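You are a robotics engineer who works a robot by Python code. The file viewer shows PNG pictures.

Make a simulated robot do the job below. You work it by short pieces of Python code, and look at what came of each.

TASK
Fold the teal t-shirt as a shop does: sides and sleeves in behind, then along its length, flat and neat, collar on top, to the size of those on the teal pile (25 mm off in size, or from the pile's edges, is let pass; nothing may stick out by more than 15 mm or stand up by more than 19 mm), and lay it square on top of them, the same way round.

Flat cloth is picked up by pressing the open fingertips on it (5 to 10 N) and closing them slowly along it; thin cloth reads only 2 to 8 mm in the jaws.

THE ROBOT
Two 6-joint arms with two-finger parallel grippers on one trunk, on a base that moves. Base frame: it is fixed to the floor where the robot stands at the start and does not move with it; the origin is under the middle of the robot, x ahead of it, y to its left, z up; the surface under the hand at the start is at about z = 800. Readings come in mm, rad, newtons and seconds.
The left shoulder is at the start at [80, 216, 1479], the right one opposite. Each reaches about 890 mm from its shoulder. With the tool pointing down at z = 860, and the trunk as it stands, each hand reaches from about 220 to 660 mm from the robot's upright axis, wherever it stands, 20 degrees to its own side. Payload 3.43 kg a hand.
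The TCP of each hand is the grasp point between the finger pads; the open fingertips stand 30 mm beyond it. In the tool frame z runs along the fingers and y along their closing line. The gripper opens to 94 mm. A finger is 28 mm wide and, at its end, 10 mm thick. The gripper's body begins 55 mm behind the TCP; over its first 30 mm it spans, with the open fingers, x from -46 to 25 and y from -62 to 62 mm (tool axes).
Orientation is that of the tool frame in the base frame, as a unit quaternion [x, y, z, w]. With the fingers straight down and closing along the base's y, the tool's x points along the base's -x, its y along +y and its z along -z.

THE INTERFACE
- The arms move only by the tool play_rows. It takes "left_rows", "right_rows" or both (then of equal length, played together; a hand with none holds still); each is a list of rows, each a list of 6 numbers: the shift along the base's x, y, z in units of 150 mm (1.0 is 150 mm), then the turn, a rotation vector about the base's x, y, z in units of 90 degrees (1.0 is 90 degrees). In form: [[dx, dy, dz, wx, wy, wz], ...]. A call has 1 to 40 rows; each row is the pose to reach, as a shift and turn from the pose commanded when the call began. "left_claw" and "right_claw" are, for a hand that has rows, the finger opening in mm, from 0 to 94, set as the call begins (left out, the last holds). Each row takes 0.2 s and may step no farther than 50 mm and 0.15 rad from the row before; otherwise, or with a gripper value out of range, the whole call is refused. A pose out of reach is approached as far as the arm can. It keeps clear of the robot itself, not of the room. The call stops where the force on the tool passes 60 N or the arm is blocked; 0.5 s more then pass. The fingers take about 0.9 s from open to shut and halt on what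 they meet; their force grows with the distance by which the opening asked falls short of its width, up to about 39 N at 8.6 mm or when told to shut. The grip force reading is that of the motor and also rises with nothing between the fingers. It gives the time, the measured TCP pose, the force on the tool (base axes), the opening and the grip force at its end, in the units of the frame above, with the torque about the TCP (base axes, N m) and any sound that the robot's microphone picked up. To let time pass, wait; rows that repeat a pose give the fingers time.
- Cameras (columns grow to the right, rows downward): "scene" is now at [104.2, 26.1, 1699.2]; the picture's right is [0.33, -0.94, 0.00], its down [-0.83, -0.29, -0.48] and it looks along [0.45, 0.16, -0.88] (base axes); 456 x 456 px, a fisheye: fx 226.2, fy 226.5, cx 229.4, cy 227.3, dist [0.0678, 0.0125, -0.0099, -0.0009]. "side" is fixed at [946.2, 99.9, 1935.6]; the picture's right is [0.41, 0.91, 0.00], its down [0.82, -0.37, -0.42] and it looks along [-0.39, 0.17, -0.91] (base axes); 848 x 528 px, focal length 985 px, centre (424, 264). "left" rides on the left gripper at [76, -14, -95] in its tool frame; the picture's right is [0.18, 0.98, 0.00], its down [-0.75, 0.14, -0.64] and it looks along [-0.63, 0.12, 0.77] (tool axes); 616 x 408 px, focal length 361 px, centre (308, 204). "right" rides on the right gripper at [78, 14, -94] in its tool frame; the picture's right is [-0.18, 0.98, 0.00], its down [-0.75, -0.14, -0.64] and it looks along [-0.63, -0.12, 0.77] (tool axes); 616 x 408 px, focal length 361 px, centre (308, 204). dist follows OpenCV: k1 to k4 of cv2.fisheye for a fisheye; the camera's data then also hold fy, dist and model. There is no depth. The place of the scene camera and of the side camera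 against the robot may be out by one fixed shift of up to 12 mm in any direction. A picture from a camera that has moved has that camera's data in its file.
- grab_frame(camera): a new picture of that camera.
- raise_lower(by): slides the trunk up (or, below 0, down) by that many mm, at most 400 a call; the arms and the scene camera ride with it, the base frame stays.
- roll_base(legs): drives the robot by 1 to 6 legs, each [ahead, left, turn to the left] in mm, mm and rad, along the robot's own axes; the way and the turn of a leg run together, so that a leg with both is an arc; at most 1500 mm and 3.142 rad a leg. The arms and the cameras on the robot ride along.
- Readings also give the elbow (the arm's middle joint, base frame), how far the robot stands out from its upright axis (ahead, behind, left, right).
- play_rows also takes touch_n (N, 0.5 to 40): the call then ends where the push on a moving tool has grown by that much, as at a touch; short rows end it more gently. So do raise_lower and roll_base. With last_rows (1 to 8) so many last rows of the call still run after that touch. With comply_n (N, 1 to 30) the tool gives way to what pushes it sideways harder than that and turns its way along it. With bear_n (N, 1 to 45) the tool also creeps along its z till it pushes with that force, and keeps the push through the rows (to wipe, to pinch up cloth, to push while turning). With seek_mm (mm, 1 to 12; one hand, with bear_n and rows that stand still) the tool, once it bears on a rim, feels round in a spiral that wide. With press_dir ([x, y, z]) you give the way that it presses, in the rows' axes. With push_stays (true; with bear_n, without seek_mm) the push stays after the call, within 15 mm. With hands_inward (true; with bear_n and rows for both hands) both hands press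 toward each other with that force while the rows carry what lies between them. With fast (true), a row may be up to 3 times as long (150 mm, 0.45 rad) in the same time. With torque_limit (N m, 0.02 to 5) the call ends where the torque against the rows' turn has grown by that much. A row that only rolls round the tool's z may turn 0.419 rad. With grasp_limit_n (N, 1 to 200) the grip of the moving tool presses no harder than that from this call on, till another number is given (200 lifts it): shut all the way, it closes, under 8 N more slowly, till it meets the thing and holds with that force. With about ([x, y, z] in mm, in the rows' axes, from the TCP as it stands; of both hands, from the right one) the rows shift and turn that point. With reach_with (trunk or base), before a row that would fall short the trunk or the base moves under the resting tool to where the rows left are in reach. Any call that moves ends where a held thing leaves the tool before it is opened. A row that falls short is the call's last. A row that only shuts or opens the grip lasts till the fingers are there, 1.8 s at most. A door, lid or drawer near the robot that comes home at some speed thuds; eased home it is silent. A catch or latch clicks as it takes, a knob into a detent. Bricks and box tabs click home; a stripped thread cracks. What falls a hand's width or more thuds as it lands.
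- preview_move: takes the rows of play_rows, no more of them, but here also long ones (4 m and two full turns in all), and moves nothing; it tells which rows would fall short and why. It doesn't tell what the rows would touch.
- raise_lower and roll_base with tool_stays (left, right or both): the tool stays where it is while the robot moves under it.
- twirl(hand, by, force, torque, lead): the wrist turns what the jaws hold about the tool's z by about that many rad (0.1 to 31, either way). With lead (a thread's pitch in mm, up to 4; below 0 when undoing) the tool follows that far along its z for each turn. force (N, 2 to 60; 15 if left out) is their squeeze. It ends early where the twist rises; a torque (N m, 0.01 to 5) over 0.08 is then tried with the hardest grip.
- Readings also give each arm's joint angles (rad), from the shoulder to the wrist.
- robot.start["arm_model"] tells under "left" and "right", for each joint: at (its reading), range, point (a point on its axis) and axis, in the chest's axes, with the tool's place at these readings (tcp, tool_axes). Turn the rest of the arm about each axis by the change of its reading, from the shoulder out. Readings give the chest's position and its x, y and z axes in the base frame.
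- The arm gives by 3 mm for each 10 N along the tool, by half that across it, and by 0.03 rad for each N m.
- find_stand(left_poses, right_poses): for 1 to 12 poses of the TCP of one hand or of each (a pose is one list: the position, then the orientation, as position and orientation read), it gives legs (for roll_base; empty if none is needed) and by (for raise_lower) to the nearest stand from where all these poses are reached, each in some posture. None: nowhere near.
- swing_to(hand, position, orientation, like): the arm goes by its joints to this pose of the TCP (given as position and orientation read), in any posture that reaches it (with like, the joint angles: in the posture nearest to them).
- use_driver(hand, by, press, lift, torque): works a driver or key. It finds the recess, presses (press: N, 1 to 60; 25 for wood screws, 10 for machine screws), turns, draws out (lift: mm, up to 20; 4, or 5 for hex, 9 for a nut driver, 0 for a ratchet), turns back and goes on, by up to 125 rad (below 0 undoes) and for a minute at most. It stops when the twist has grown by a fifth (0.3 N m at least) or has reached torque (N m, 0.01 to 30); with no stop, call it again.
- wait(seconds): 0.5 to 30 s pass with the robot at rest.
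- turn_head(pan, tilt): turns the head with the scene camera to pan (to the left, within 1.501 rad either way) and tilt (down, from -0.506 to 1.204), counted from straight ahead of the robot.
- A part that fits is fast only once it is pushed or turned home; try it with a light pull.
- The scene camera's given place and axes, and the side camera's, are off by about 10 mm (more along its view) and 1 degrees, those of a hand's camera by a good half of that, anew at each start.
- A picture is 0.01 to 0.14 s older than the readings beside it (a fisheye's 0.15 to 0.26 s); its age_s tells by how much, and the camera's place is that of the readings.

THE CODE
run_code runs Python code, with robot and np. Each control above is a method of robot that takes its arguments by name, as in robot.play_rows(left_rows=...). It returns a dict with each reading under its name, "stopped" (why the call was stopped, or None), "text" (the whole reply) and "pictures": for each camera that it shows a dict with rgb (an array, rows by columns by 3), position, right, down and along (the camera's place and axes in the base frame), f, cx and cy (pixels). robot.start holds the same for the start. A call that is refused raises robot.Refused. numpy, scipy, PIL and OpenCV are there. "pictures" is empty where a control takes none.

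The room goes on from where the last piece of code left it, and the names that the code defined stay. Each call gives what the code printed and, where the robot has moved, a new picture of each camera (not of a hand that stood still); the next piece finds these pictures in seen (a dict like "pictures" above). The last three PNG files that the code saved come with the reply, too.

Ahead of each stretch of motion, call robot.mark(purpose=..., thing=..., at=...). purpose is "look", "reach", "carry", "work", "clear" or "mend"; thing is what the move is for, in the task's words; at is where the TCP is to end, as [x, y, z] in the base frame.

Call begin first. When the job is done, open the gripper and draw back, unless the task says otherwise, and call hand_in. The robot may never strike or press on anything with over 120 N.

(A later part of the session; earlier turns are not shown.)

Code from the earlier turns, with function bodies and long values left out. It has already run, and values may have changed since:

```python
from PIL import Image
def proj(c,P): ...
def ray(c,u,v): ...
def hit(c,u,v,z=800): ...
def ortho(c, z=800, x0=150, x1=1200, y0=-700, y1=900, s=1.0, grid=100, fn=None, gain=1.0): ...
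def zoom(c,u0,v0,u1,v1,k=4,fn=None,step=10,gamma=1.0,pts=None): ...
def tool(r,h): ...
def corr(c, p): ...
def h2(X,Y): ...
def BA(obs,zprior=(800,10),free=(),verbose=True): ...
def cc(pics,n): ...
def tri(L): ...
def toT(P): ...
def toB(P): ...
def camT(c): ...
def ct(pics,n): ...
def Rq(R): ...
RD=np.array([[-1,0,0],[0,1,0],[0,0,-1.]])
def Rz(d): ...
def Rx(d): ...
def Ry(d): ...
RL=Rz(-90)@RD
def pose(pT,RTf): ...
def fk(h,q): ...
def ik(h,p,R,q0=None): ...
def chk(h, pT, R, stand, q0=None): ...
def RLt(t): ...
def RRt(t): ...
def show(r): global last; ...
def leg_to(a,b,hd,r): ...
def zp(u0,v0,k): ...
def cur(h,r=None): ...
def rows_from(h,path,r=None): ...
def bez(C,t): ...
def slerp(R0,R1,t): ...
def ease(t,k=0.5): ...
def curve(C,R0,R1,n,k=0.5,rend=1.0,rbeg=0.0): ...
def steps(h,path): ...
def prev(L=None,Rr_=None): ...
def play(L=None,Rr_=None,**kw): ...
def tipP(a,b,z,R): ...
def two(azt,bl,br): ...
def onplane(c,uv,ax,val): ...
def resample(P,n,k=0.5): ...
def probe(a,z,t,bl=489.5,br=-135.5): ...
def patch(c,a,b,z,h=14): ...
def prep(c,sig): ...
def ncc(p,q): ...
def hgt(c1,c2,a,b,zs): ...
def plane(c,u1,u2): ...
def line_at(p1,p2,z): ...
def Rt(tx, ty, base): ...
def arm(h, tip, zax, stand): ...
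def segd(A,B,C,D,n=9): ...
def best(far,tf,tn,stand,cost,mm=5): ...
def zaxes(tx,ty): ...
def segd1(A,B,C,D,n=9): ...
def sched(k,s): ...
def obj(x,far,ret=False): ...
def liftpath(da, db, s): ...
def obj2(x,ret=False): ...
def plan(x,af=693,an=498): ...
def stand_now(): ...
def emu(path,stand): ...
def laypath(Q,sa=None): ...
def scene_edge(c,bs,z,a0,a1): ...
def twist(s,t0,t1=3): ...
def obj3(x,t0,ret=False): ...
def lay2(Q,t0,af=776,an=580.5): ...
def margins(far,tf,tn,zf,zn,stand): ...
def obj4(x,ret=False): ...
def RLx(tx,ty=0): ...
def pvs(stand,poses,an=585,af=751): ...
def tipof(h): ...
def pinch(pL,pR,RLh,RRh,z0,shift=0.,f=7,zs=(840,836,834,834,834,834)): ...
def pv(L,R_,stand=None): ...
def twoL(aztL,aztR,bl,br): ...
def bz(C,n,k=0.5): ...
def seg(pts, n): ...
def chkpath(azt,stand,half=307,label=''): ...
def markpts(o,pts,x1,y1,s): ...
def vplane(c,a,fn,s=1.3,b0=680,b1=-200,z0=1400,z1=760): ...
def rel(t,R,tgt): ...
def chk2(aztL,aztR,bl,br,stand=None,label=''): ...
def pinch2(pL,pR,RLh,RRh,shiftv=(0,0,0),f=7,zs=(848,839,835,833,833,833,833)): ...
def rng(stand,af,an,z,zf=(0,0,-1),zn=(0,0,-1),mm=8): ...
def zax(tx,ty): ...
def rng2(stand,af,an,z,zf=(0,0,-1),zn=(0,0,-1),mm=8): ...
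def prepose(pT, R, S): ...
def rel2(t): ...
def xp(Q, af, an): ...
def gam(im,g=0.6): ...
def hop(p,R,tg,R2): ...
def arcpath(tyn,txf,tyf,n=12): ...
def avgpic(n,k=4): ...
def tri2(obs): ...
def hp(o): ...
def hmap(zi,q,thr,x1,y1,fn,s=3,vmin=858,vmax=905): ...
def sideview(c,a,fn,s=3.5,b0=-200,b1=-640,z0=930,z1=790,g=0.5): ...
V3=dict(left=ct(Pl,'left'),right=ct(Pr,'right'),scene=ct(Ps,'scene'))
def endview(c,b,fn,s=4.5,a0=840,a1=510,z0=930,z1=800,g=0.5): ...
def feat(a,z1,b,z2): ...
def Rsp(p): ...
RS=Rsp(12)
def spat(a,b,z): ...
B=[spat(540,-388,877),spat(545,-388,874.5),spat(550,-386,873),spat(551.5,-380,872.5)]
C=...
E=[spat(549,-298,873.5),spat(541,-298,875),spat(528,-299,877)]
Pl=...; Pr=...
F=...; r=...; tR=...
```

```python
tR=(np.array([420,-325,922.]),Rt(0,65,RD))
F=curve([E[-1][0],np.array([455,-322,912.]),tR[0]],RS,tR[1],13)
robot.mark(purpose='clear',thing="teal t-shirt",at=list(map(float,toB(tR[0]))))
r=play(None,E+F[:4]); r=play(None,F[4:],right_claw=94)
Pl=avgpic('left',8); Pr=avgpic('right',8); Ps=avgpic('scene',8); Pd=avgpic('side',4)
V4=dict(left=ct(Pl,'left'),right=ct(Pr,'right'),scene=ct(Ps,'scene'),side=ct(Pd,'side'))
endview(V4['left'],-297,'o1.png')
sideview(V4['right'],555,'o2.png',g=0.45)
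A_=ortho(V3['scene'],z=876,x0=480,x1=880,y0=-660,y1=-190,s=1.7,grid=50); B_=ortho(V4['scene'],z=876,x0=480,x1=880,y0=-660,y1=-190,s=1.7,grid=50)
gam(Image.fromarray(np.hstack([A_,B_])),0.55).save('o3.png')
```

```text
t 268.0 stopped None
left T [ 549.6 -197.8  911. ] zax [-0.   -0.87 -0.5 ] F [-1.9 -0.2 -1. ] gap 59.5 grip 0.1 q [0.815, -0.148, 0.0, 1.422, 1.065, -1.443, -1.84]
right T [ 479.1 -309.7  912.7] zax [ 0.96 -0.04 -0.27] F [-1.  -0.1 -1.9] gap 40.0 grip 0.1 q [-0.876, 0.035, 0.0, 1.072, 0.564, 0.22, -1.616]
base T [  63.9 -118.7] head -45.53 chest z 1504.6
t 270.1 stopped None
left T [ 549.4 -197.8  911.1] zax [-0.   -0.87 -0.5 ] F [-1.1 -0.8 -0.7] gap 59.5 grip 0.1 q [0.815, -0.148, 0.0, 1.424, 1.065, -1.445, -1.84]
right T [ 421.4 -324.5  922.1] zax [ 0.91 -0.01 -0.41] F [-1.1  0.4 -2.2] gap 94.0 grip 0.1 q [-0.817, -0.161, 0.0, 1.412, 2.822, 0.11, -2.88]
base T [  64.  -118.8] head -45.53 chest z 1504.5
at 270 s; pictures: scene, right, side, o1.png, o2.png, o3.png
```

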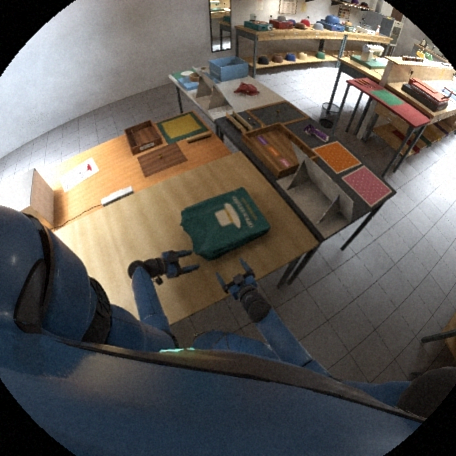

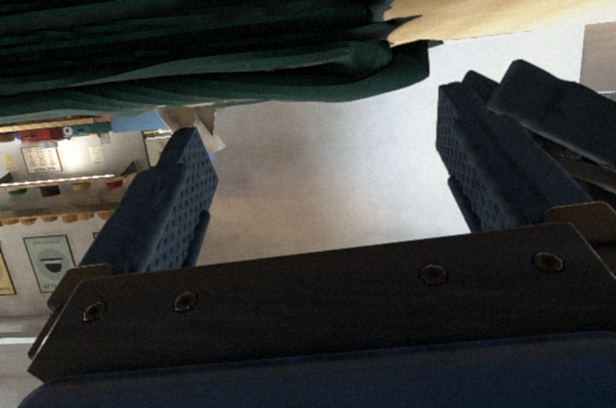

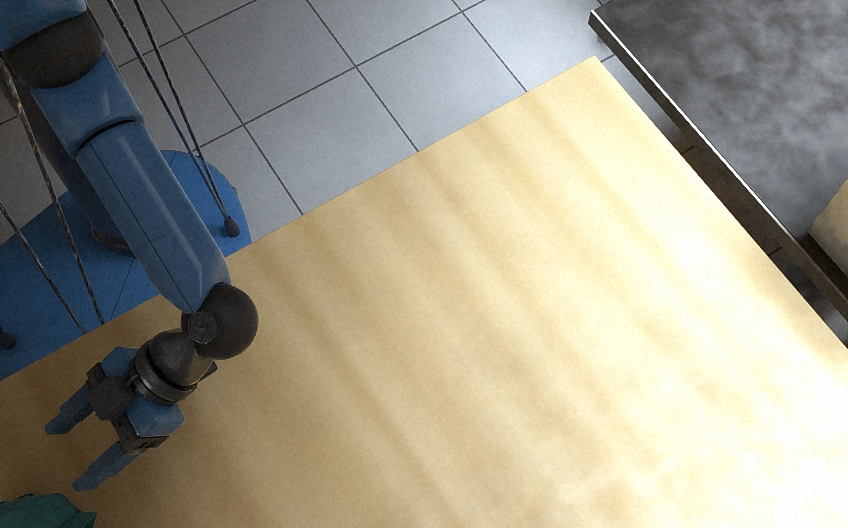

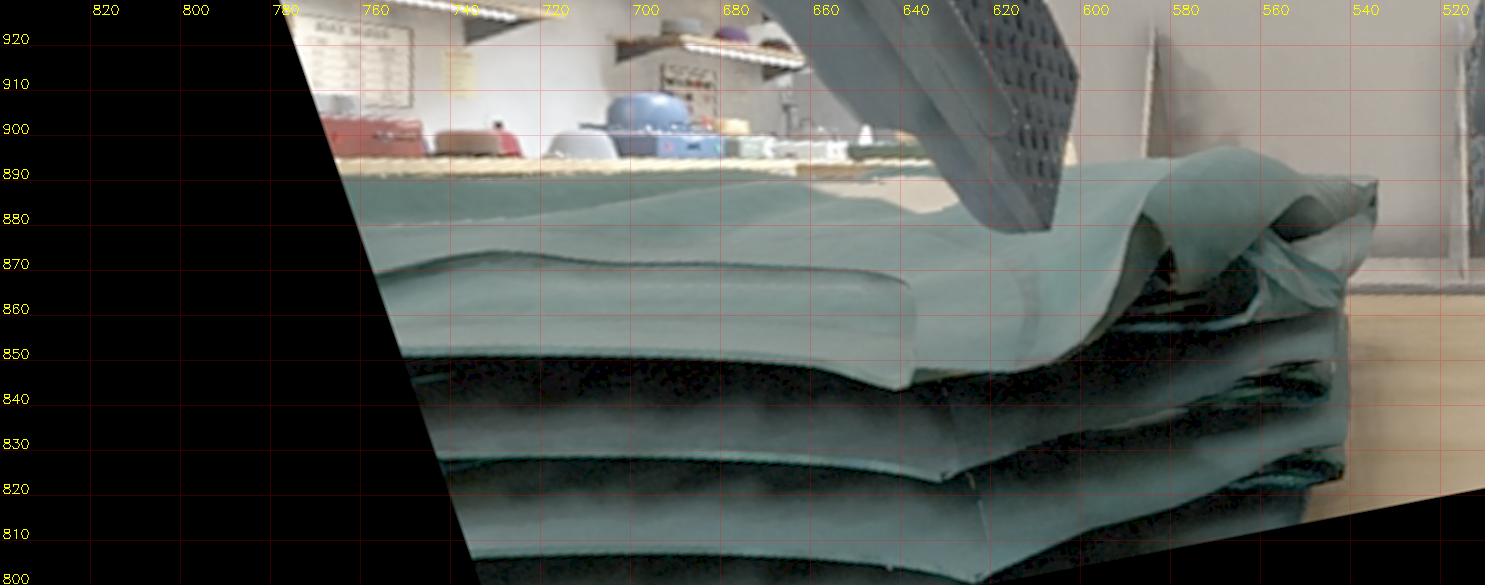

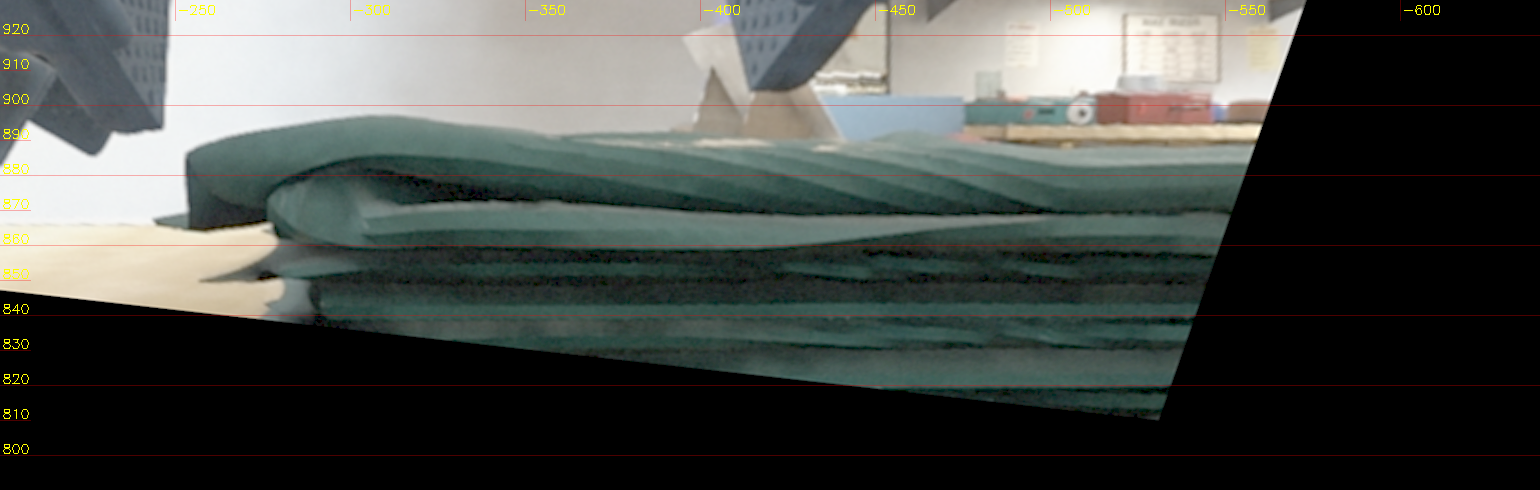

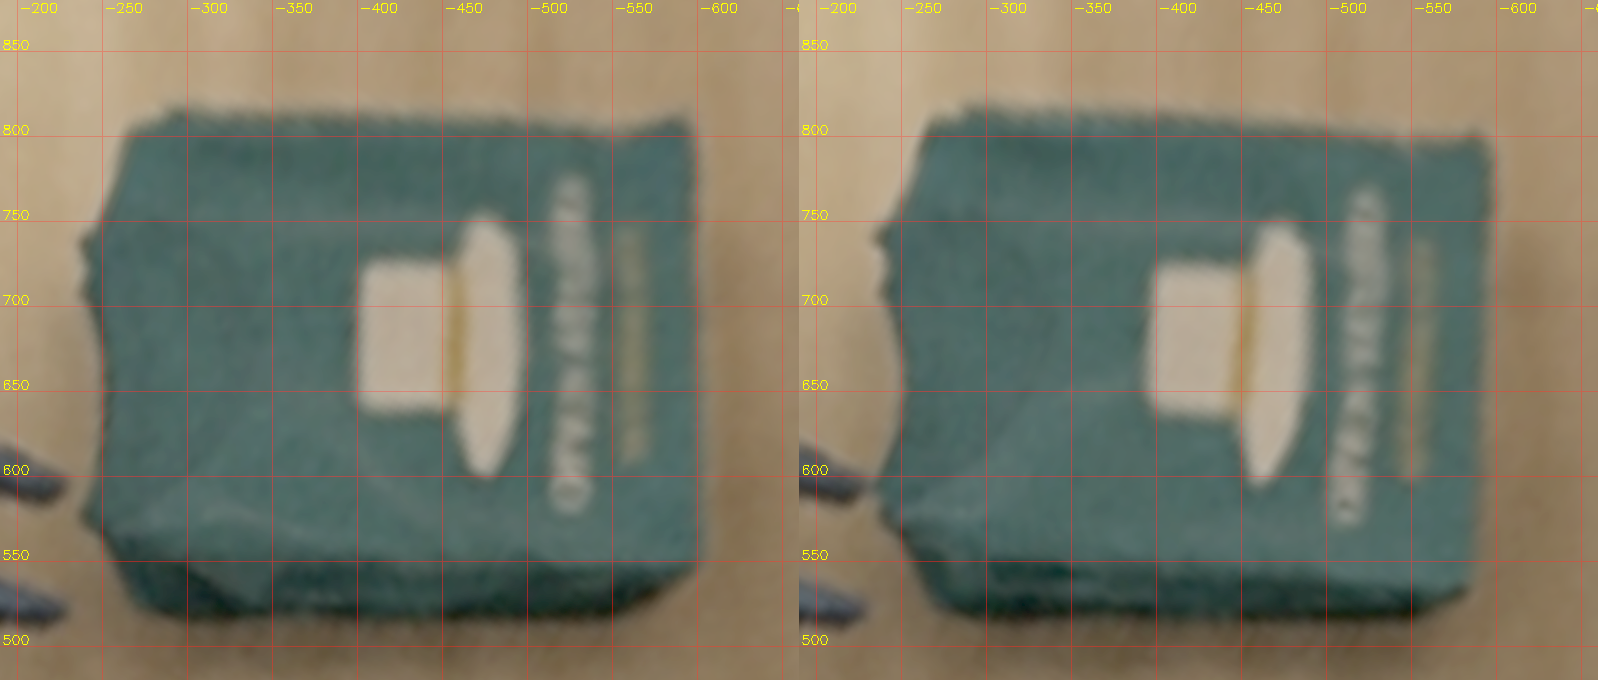

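```python
pl,Rl=cur('left')
tg=tipP(615,-310,905,RL)
L=curve([pl,pl+[15,-10,45],tg[0]+[0,0,40],tg[0]],Rl,RL,11,rend=0.85)+[tipP(615,-310,z,RL) for z in (894,886,880,877)]
print(steps('left',L))
r=robot.preview_move(left_rows=rows_from('left',L+[tipP(584,-310,877,RL)])); print(r['text'][:400])
if 'every row' in r['text']:
    robot.mark(purpose='work',thing="teal t-shirt (smooth the near shoulder)",at=list(map(float,toB(L[-1][0]))))
    r=play(L+[L[-1]]*2,None,left_claw=4); print(r.get('left_mean force'))
    Pr=avgpic('right',6); sideview(ct(Pr,'right'),580,'o2.png',s=5,b0=-220,b1=-500,z0=930,z1=835,g=0.45)
```

```text
[21.037  0.112]
every row is in reach
t 273.5 stopped None
left T [ 615.8 -309.9  907.1] zax [-0.  0. -1.] F [0.4 1.4 0.5] gap 4.0 grip 0.1 q [0.101, 0.262, 0.0, 1.264, 0.002, -1.525, -0.874]
right T [ 422.  -324.4  921.8] zax [ 0.91 -0.01 -0.41] F [-0.7  0.5 -2.6] gap 94.0 grip 0.2 q [-0.817, -0.159, 0.0, 1.41, 2.815, 0.108, -2.875]
base T [  64.  -118.8] head -45.53 chest z 1504.5
[0.31, 1.25, 0.47]
at 274 s; pictures: scene, left, side, o2.png
```

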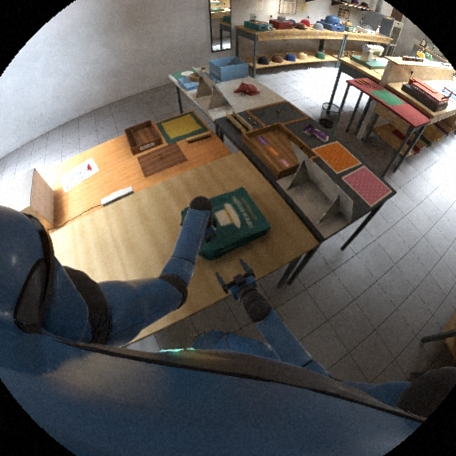

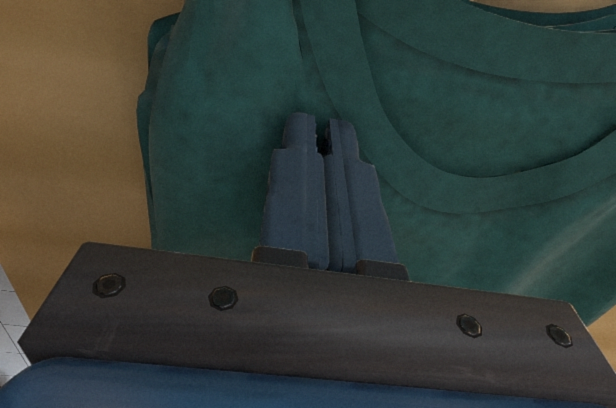

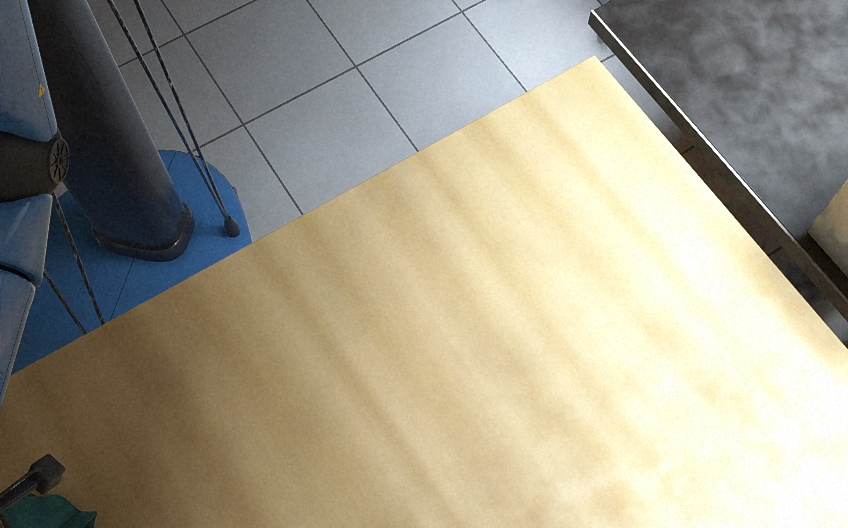

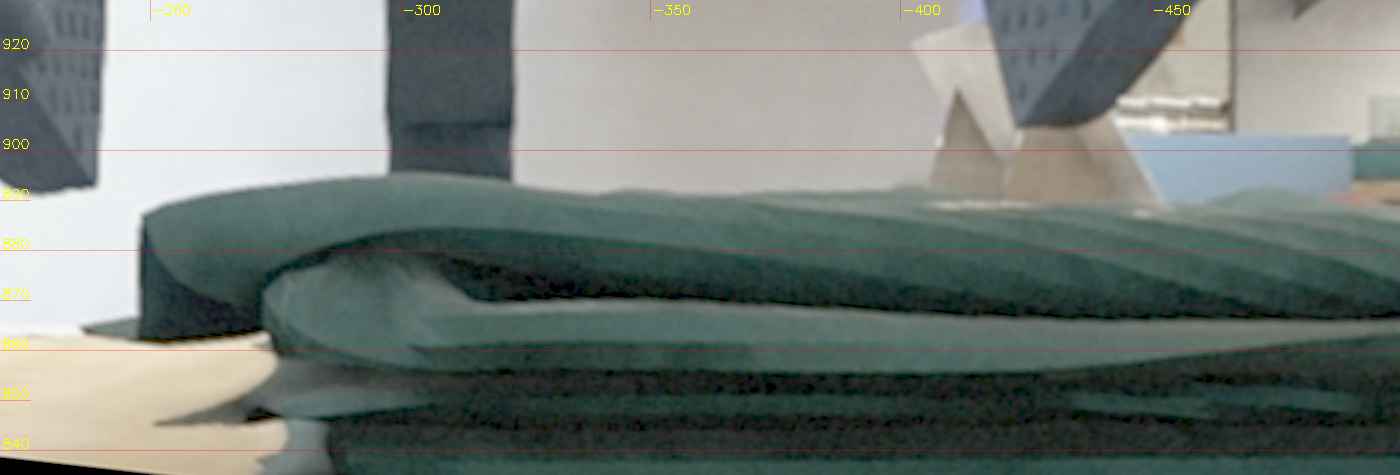

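```python
for op in (24,44,62):
    c=615.8-(op-4)/2; c0=cur('left')[0][0]
    r=play([tipP((c+c0)/2,-310,874,RL),tipP(c,-310,874,RL)],None,left_claw=op)
Pr=avgpic('right',6); sideview(ct(Pr,'right'),565,'o2.png',s=5,b0=-220,b1=-500,z0=930,z1=835,g=0.45)
```

```text
t 279.0 stopped None
left T [ 605.1 -309.5  903.9] zax [ 0.  0. -1.] F [ 2.   0.3 -0.2] gap 24.0 grip 0.1 q [0.086, 0.236, 0.0, 1.288, 0.002, -1.524, -0.867]
right T [ 422.  -324.4  921.8] zax [ 0.91 -0.01 -0.41] F [-0.8  0.5 -2.7] gap 94.0 grip 0.0 q [-0.817, -0.161, 0.0, 1.41, 2.815, 0.108, -2.875]
base T [  64.  -118.8] head -45.53 chest z 1504.5
t 280.0 stopped None
left T [ 596.3 -309.8  903.8] zax [-0. -0. -1.] F [ 2.4 -0.   0.1] gap 43.9 grip 0.0 q [0.072, 0.216, 0.0, 1.314, 0.0, -1.531, -0.843]
right T [ 421.9 -324.3  921.9] zax [ 0.91 -0.01 -0.41] F [-0.8  0.4 -2.6] gap 94.0 grip 0.2 q [-0.817, -0.159, 0.0, 1.41, 2.815, 0.108, -2.875]
base T [  64.  -118.8] head -45.53 chest z 1504.5
t 281.0 stopped None
left T [ 586.1 -310.3  904.2] zax [ 0.    0.01 -1.  ] F [2.1 0.  1.9] gap 61.8 grip 0.1 q [0.051, 0.195, 0.0, 1.344, -0.007, -1.541, -0.833]
right T [ 422.  -324.3  921.8] zax [ 0.91 -0.01 -0.41] F [-0.8  0.5 -2.8] gap 94.0 grip 0.0 q [-0.817, -0.161, 0.0, 1.41, 2.815, 0.108, -2.875]
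base T [  64.  -118.8] head -45.53 chest z 1504.5
at 281 s; pictures: scene, left, side, o2.png
```

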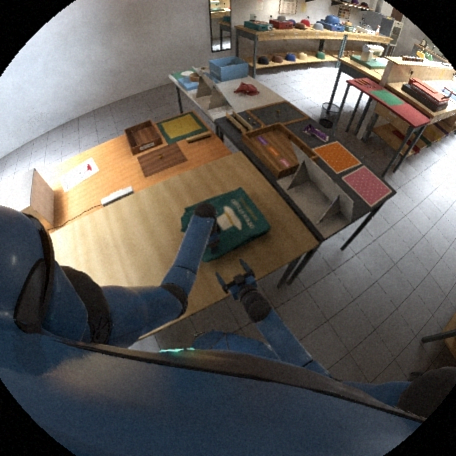

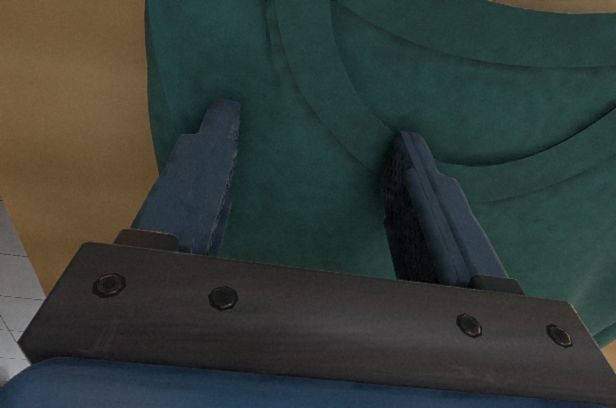

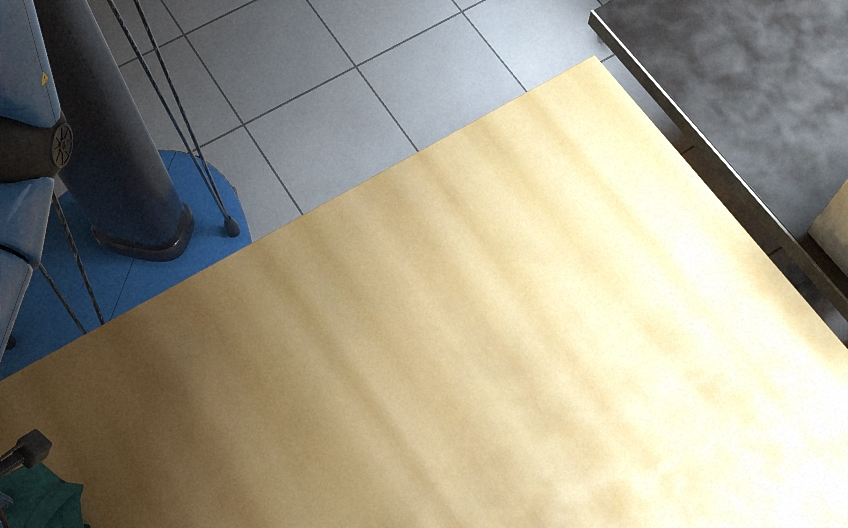

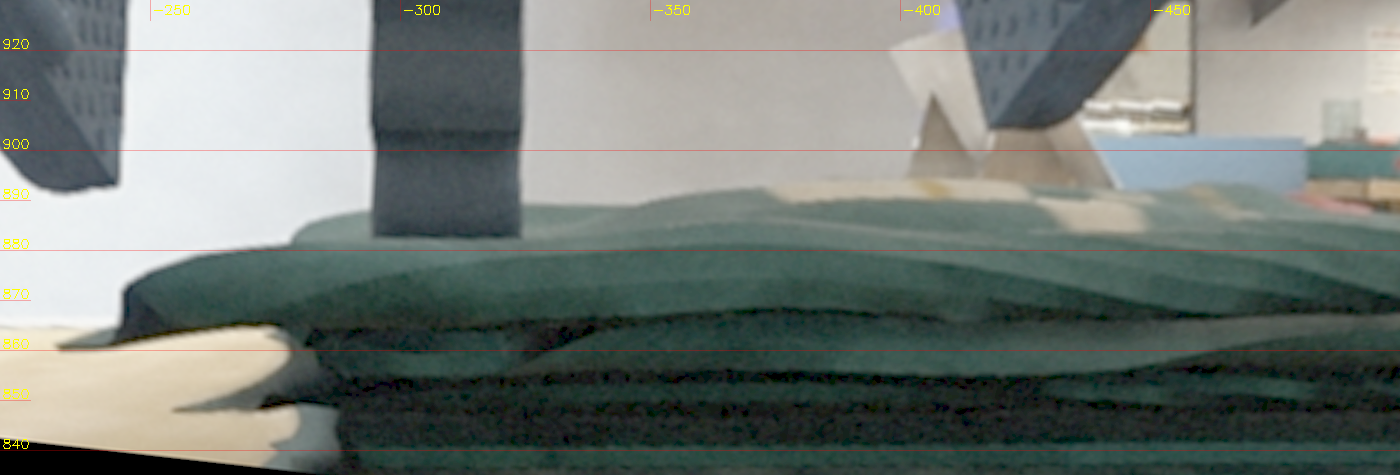

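```python
Pl=avgpic('left',6); Ps=avgpic('scene',8); Pd=avgpic('side',4)
V5=dict(left=ct(Pl,'left'),scene=ct(Ps,'scene'),side=ct(Pd,'side'))
o=ortho(V5['left'],z=874,x0=490,x1=760,y0=-480,y1=-220,s=3.5,grid=25); gam(Image.fromarray(o),0.55).save('o1.png')
A_=ortho(V4['scene'],z=876,x0=480,x1=880,y0=-660,y1=-190,s=1.7,grid=50); B_=ortho(V5['scene'],z=876,x0=480,x1=880,y0=-660,y1=-190,s=1.7,grid=50)
gam(Image.fromarray(np.hstack([A_,B_])),0.55).save('o3.png')
A_=ortho(V4['side'],z=870,x0=490,x1=640,y0=-330,y1=-200,s=5,grid=25); B_=ortho(V5['side'],z=870,x0=490,x1=640,y0=-330,y1=-200,s=5,grid=25)
gam(Image.fromarray(np.hstack([A_,B_])),0.5).save('o2.png')
```

```text
at 286 s; pictures: o1.png, o3.png, o2.png
```

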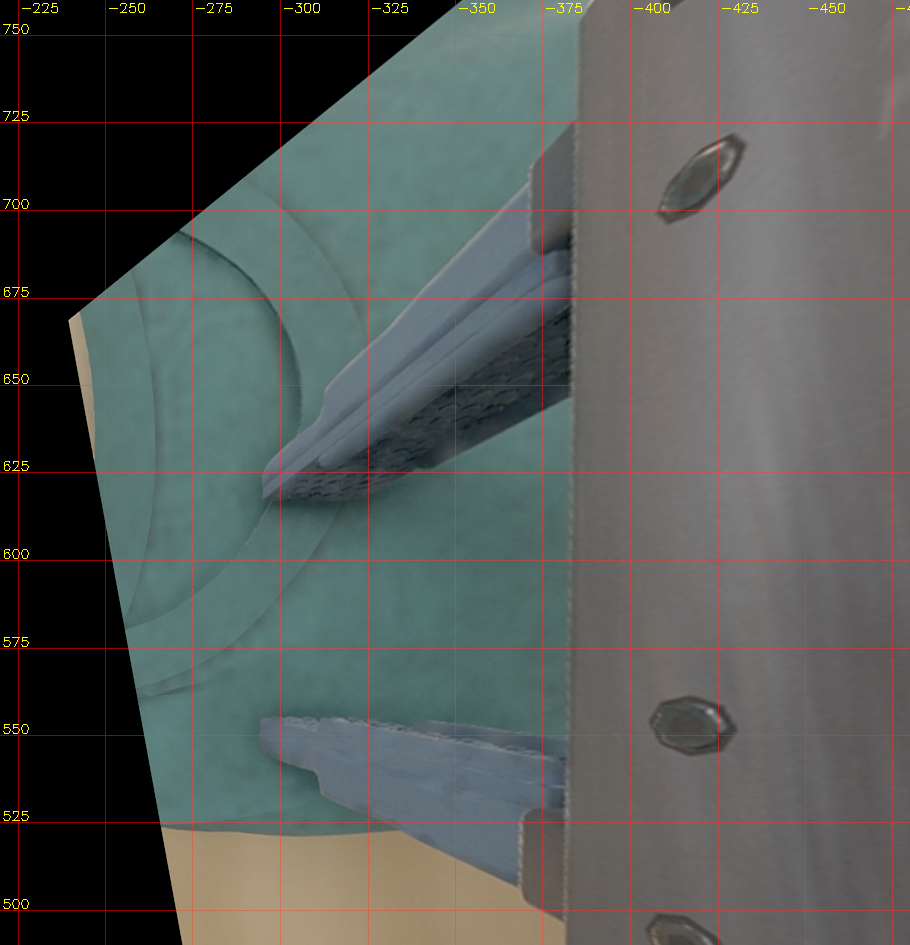

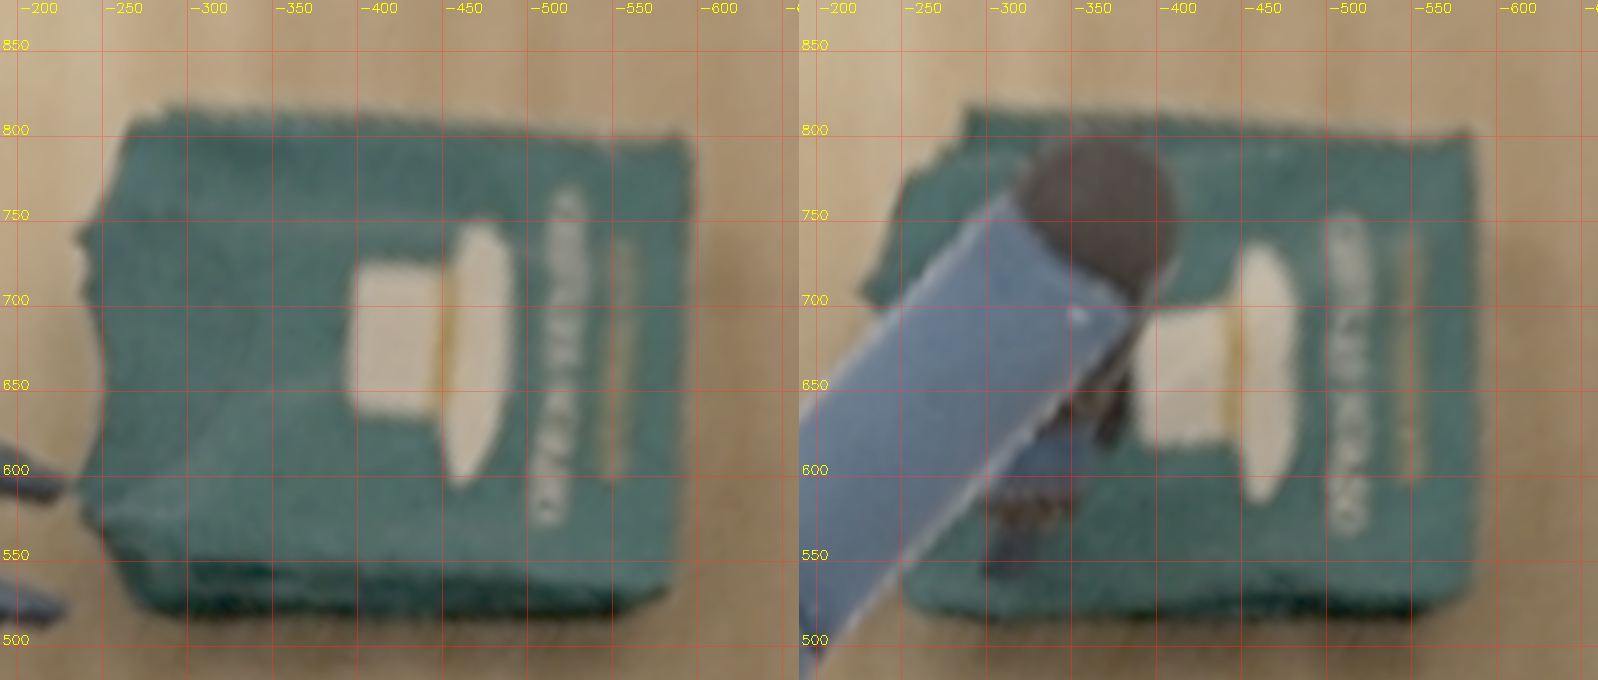

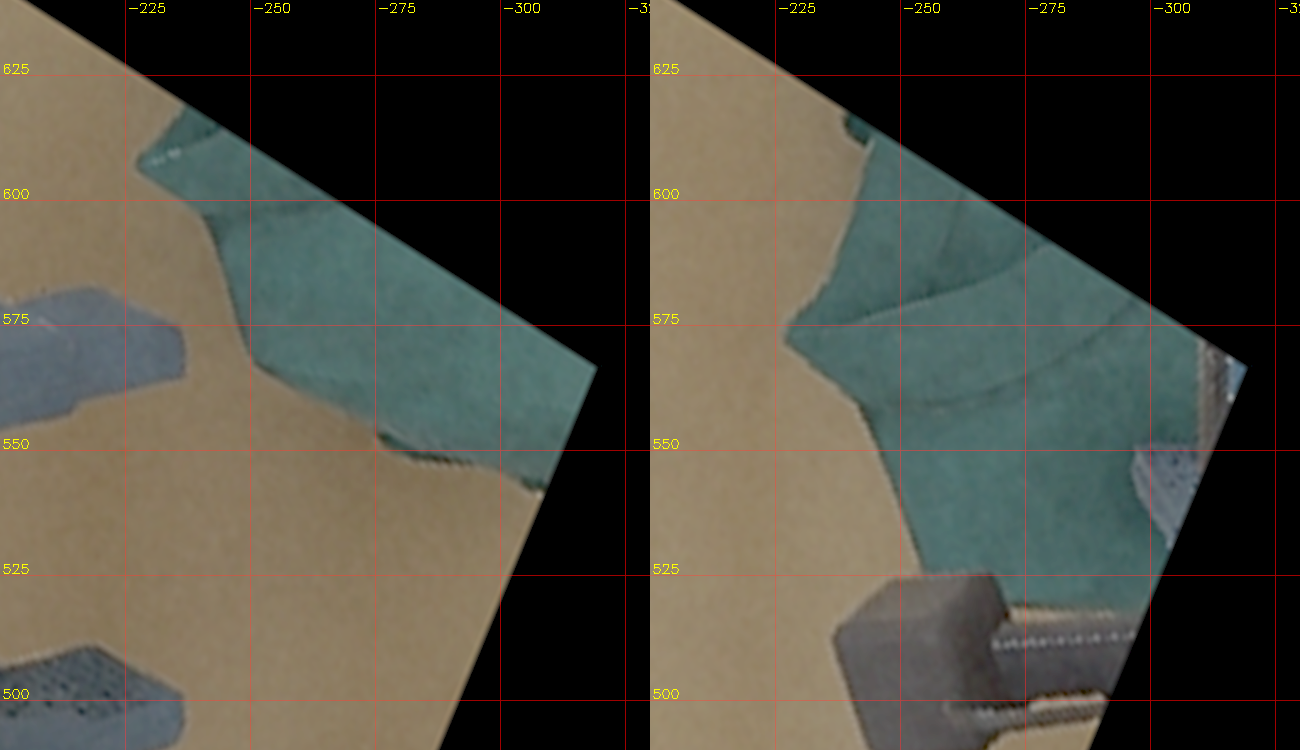

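```python
c0=cur('left')[0][0]
robot.mark(purpose='mend',thing="teal t-shirt (slide the shoulders back square)",at=list(map(float,toB([c0+26,-310,904]))))
r=play([tipP(c0+d,-310,873.5,RL) for d in (2,6,11,16,21,24.5,26)],None)
Pl=avgpic('left',6); Ps=avgpic('scene',8); Pr=avgpic('right',6)
V6=dict(left=ct(Pl,'left'),scene=ct(Ps,'scene'),right=ct(Pr,'right'))
o=ortho(V6['left'],z=874,x0=490,x1=760,y0=-480,y1=-220,s=3.5,grid=25); gam(Image.fromarray(o),0.55).save('o1.png')
A_=ortho(V5['scene'],z=876,x0=480,x1=880,y0=-660,y1=-190,s=1.7,grid=50); B_=ortho(V6['scene'],z=876,x0=480,x1=880,y0=-660,y1=-190,s=1.7,grid=50)
gam(Image.fromarray(np.hstack([A_,B_])),0.55).save('o3.png')
sideview(V6['right'],565,'o2.png',s=5,b0=-220,b1=-500,z0=930,z1=835,g=0.45)
```

```text
t 287.2 stopped None
left T [ 611.6 -309.7  903.3] zax [-0. -0. -1.] F [-0.6 -1.4  0.1] gap 61.9 grip 0.4 q [0.096, 0.253, 0.0, 1.262, 0.003, -1.517, -0.876]
right T [ 422.  -324.4  921.8] zax [ 0.91 -0.01 -0.41] F [-0.8  0.6 -2.8] gap 94.0 grip 0.0 q [-0.817, -0.161, 0.0, 1.41, 2.815, 0.108, -2.875]
base T [  64.  -118.8] head -45.53 chest z 1504.5
at 288 s; pictures: scene, left, side, o1.png, o3.png, o2.png
```

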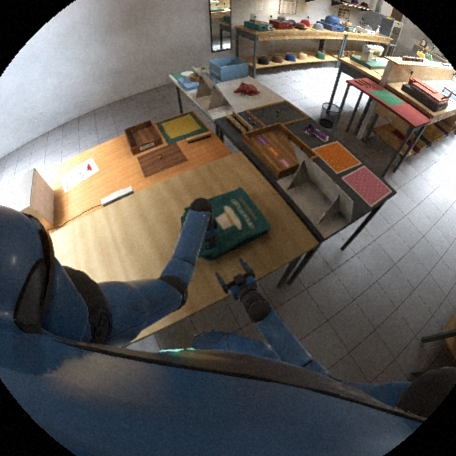

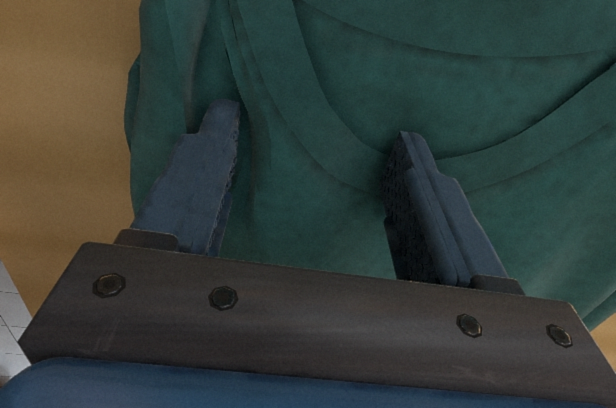

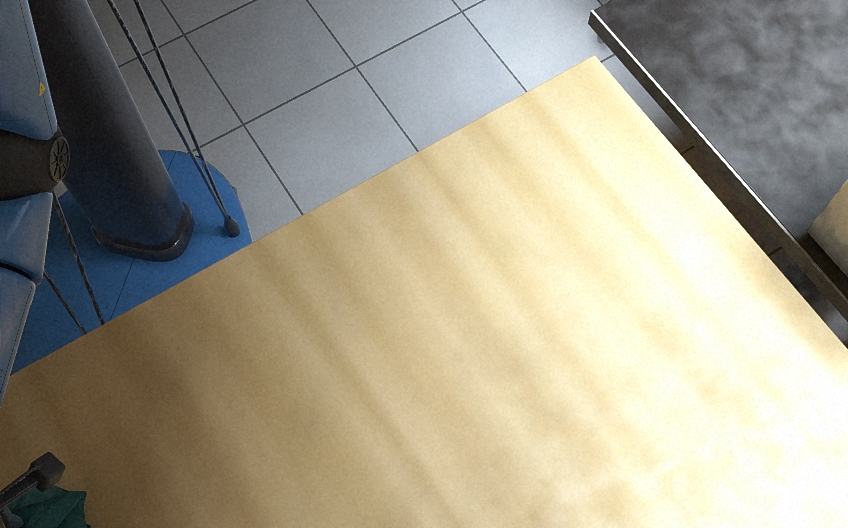

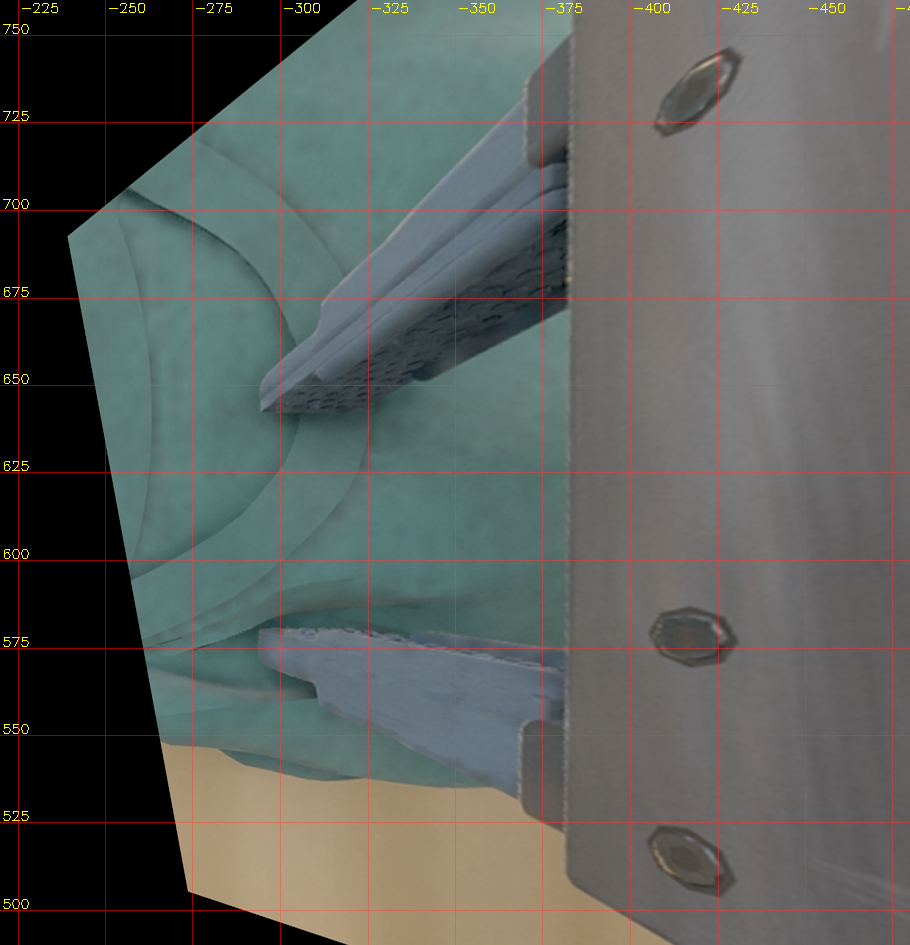

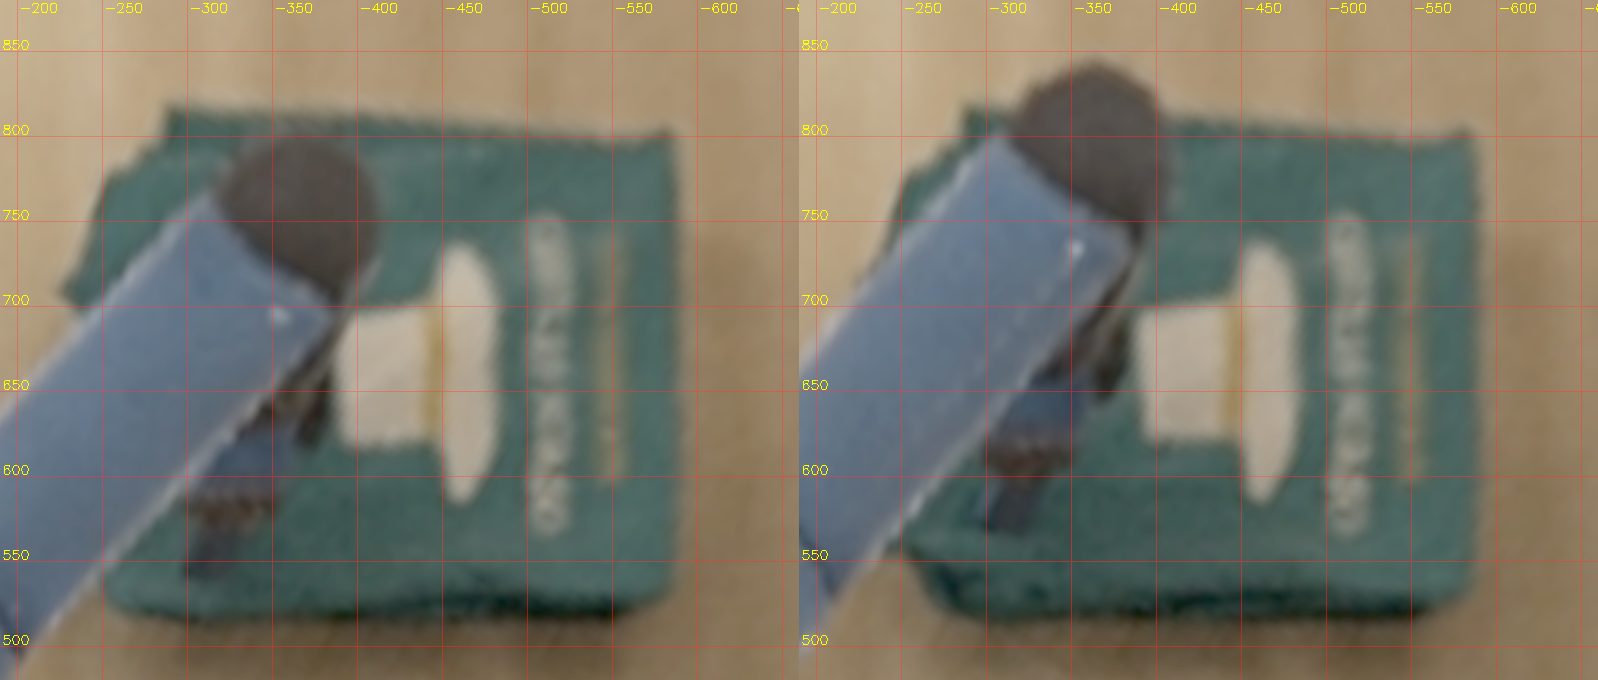

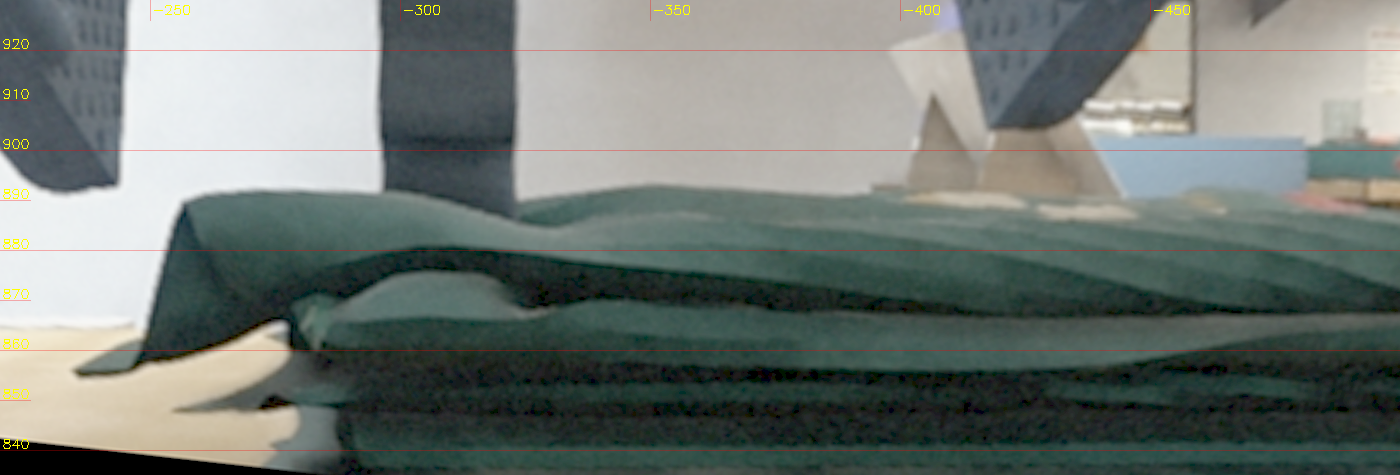

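```python
pl,Rl=cur('left'); Rq=Rt(-5,13,RL)
tg=tipP(757,-298,900,Rq)
up=[(pl+[0,0,dz],Rl) for dz in (5,16,32)]
L=up+curve([up[-1][0],up[-1][0]+[20,0,20],tg[0]+[-10,0,22],tg[0]],Rl,Rq,8,k=0.3)
W=[tipP(757,-298,874,Rq),tipP(787,-305,874,Rq)]
r=robot.preview_move(left_rows=rows_from('left',L+W)); print(r['text'][:400], steps('left',L))
if 'every row' in r['text']:
    robot.mark(purpose='mend',thing="teal t-shirt (slide the shoulders back square)",at=list(map(float,toB(tg[0]))))
    r=play(L[:3],None); r=play(L[3:],None,left_claw=4)
    Pl=avgpic('left',6); Pr=avgpic('right',6); Pd=avgpic('side',4)
    V7=dict(left=ct(Pl,'left'),right=ct(Pr,'right'),side=ct(Pd,'side'))
    o=ortho(V7['left'],z=872,x0=600,x1=860,y0=-480,y1=-200,s=3.5,grid=25); gam(Image.fromarray(o),0.55).save('o1.png')
    sideview(V7['right'],565,'o2.png',s=5,b0=-220,b1=-500,z0=930,z1=835,g=0.45)
```

```text
every row is in reach [26.366  0.031]
t 288.8 stopped None
left T [ 612.  -310.1  935.3] zax [-0. -0. -1.] F [0.4 0.1 0.3] gap 61.9 grip 0.1 q [0.096, 0.243, 0.0, 1.379, 0.002, -1.62, -0.876]
right T [ 421.8 -324.3  921.9] zax [ 0.91 -0.01 -0.41] F [-0.8  0.5 -2.8] gap 94.0 grip 0.0 q [-0.817, -0.159, 0.0, 1.41, 2.815, 0.108, -2.875]
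base T [  64.  -118.8] head -45.53 chest z 1504.5
t 290.8 stopped None
left T [ 750.7 -295.6  929.1] zax [ 0.22 -0.09 -0.97] F [-0.4  0.5 -0.2] gap 4.0 grip 0.1 q [0.265, 0.435, 0.0, 1.054, -0.04, -1.25, -1.023]
right T [ 421.9 -324.3  921.9] zax [ 0.91 -0.01 -0.41] F [-0.7  0.6 -2.6] gap 94.0 grip 0.0 q [-0.817, -0.161, 0.0, 1.41, 2.815, 0.108, -2.875]
base T [  64.  -118.8] head -45.53 chest z 1504.5
at 291 s; pictures: scene, left, side, o1.png, o2.png
```

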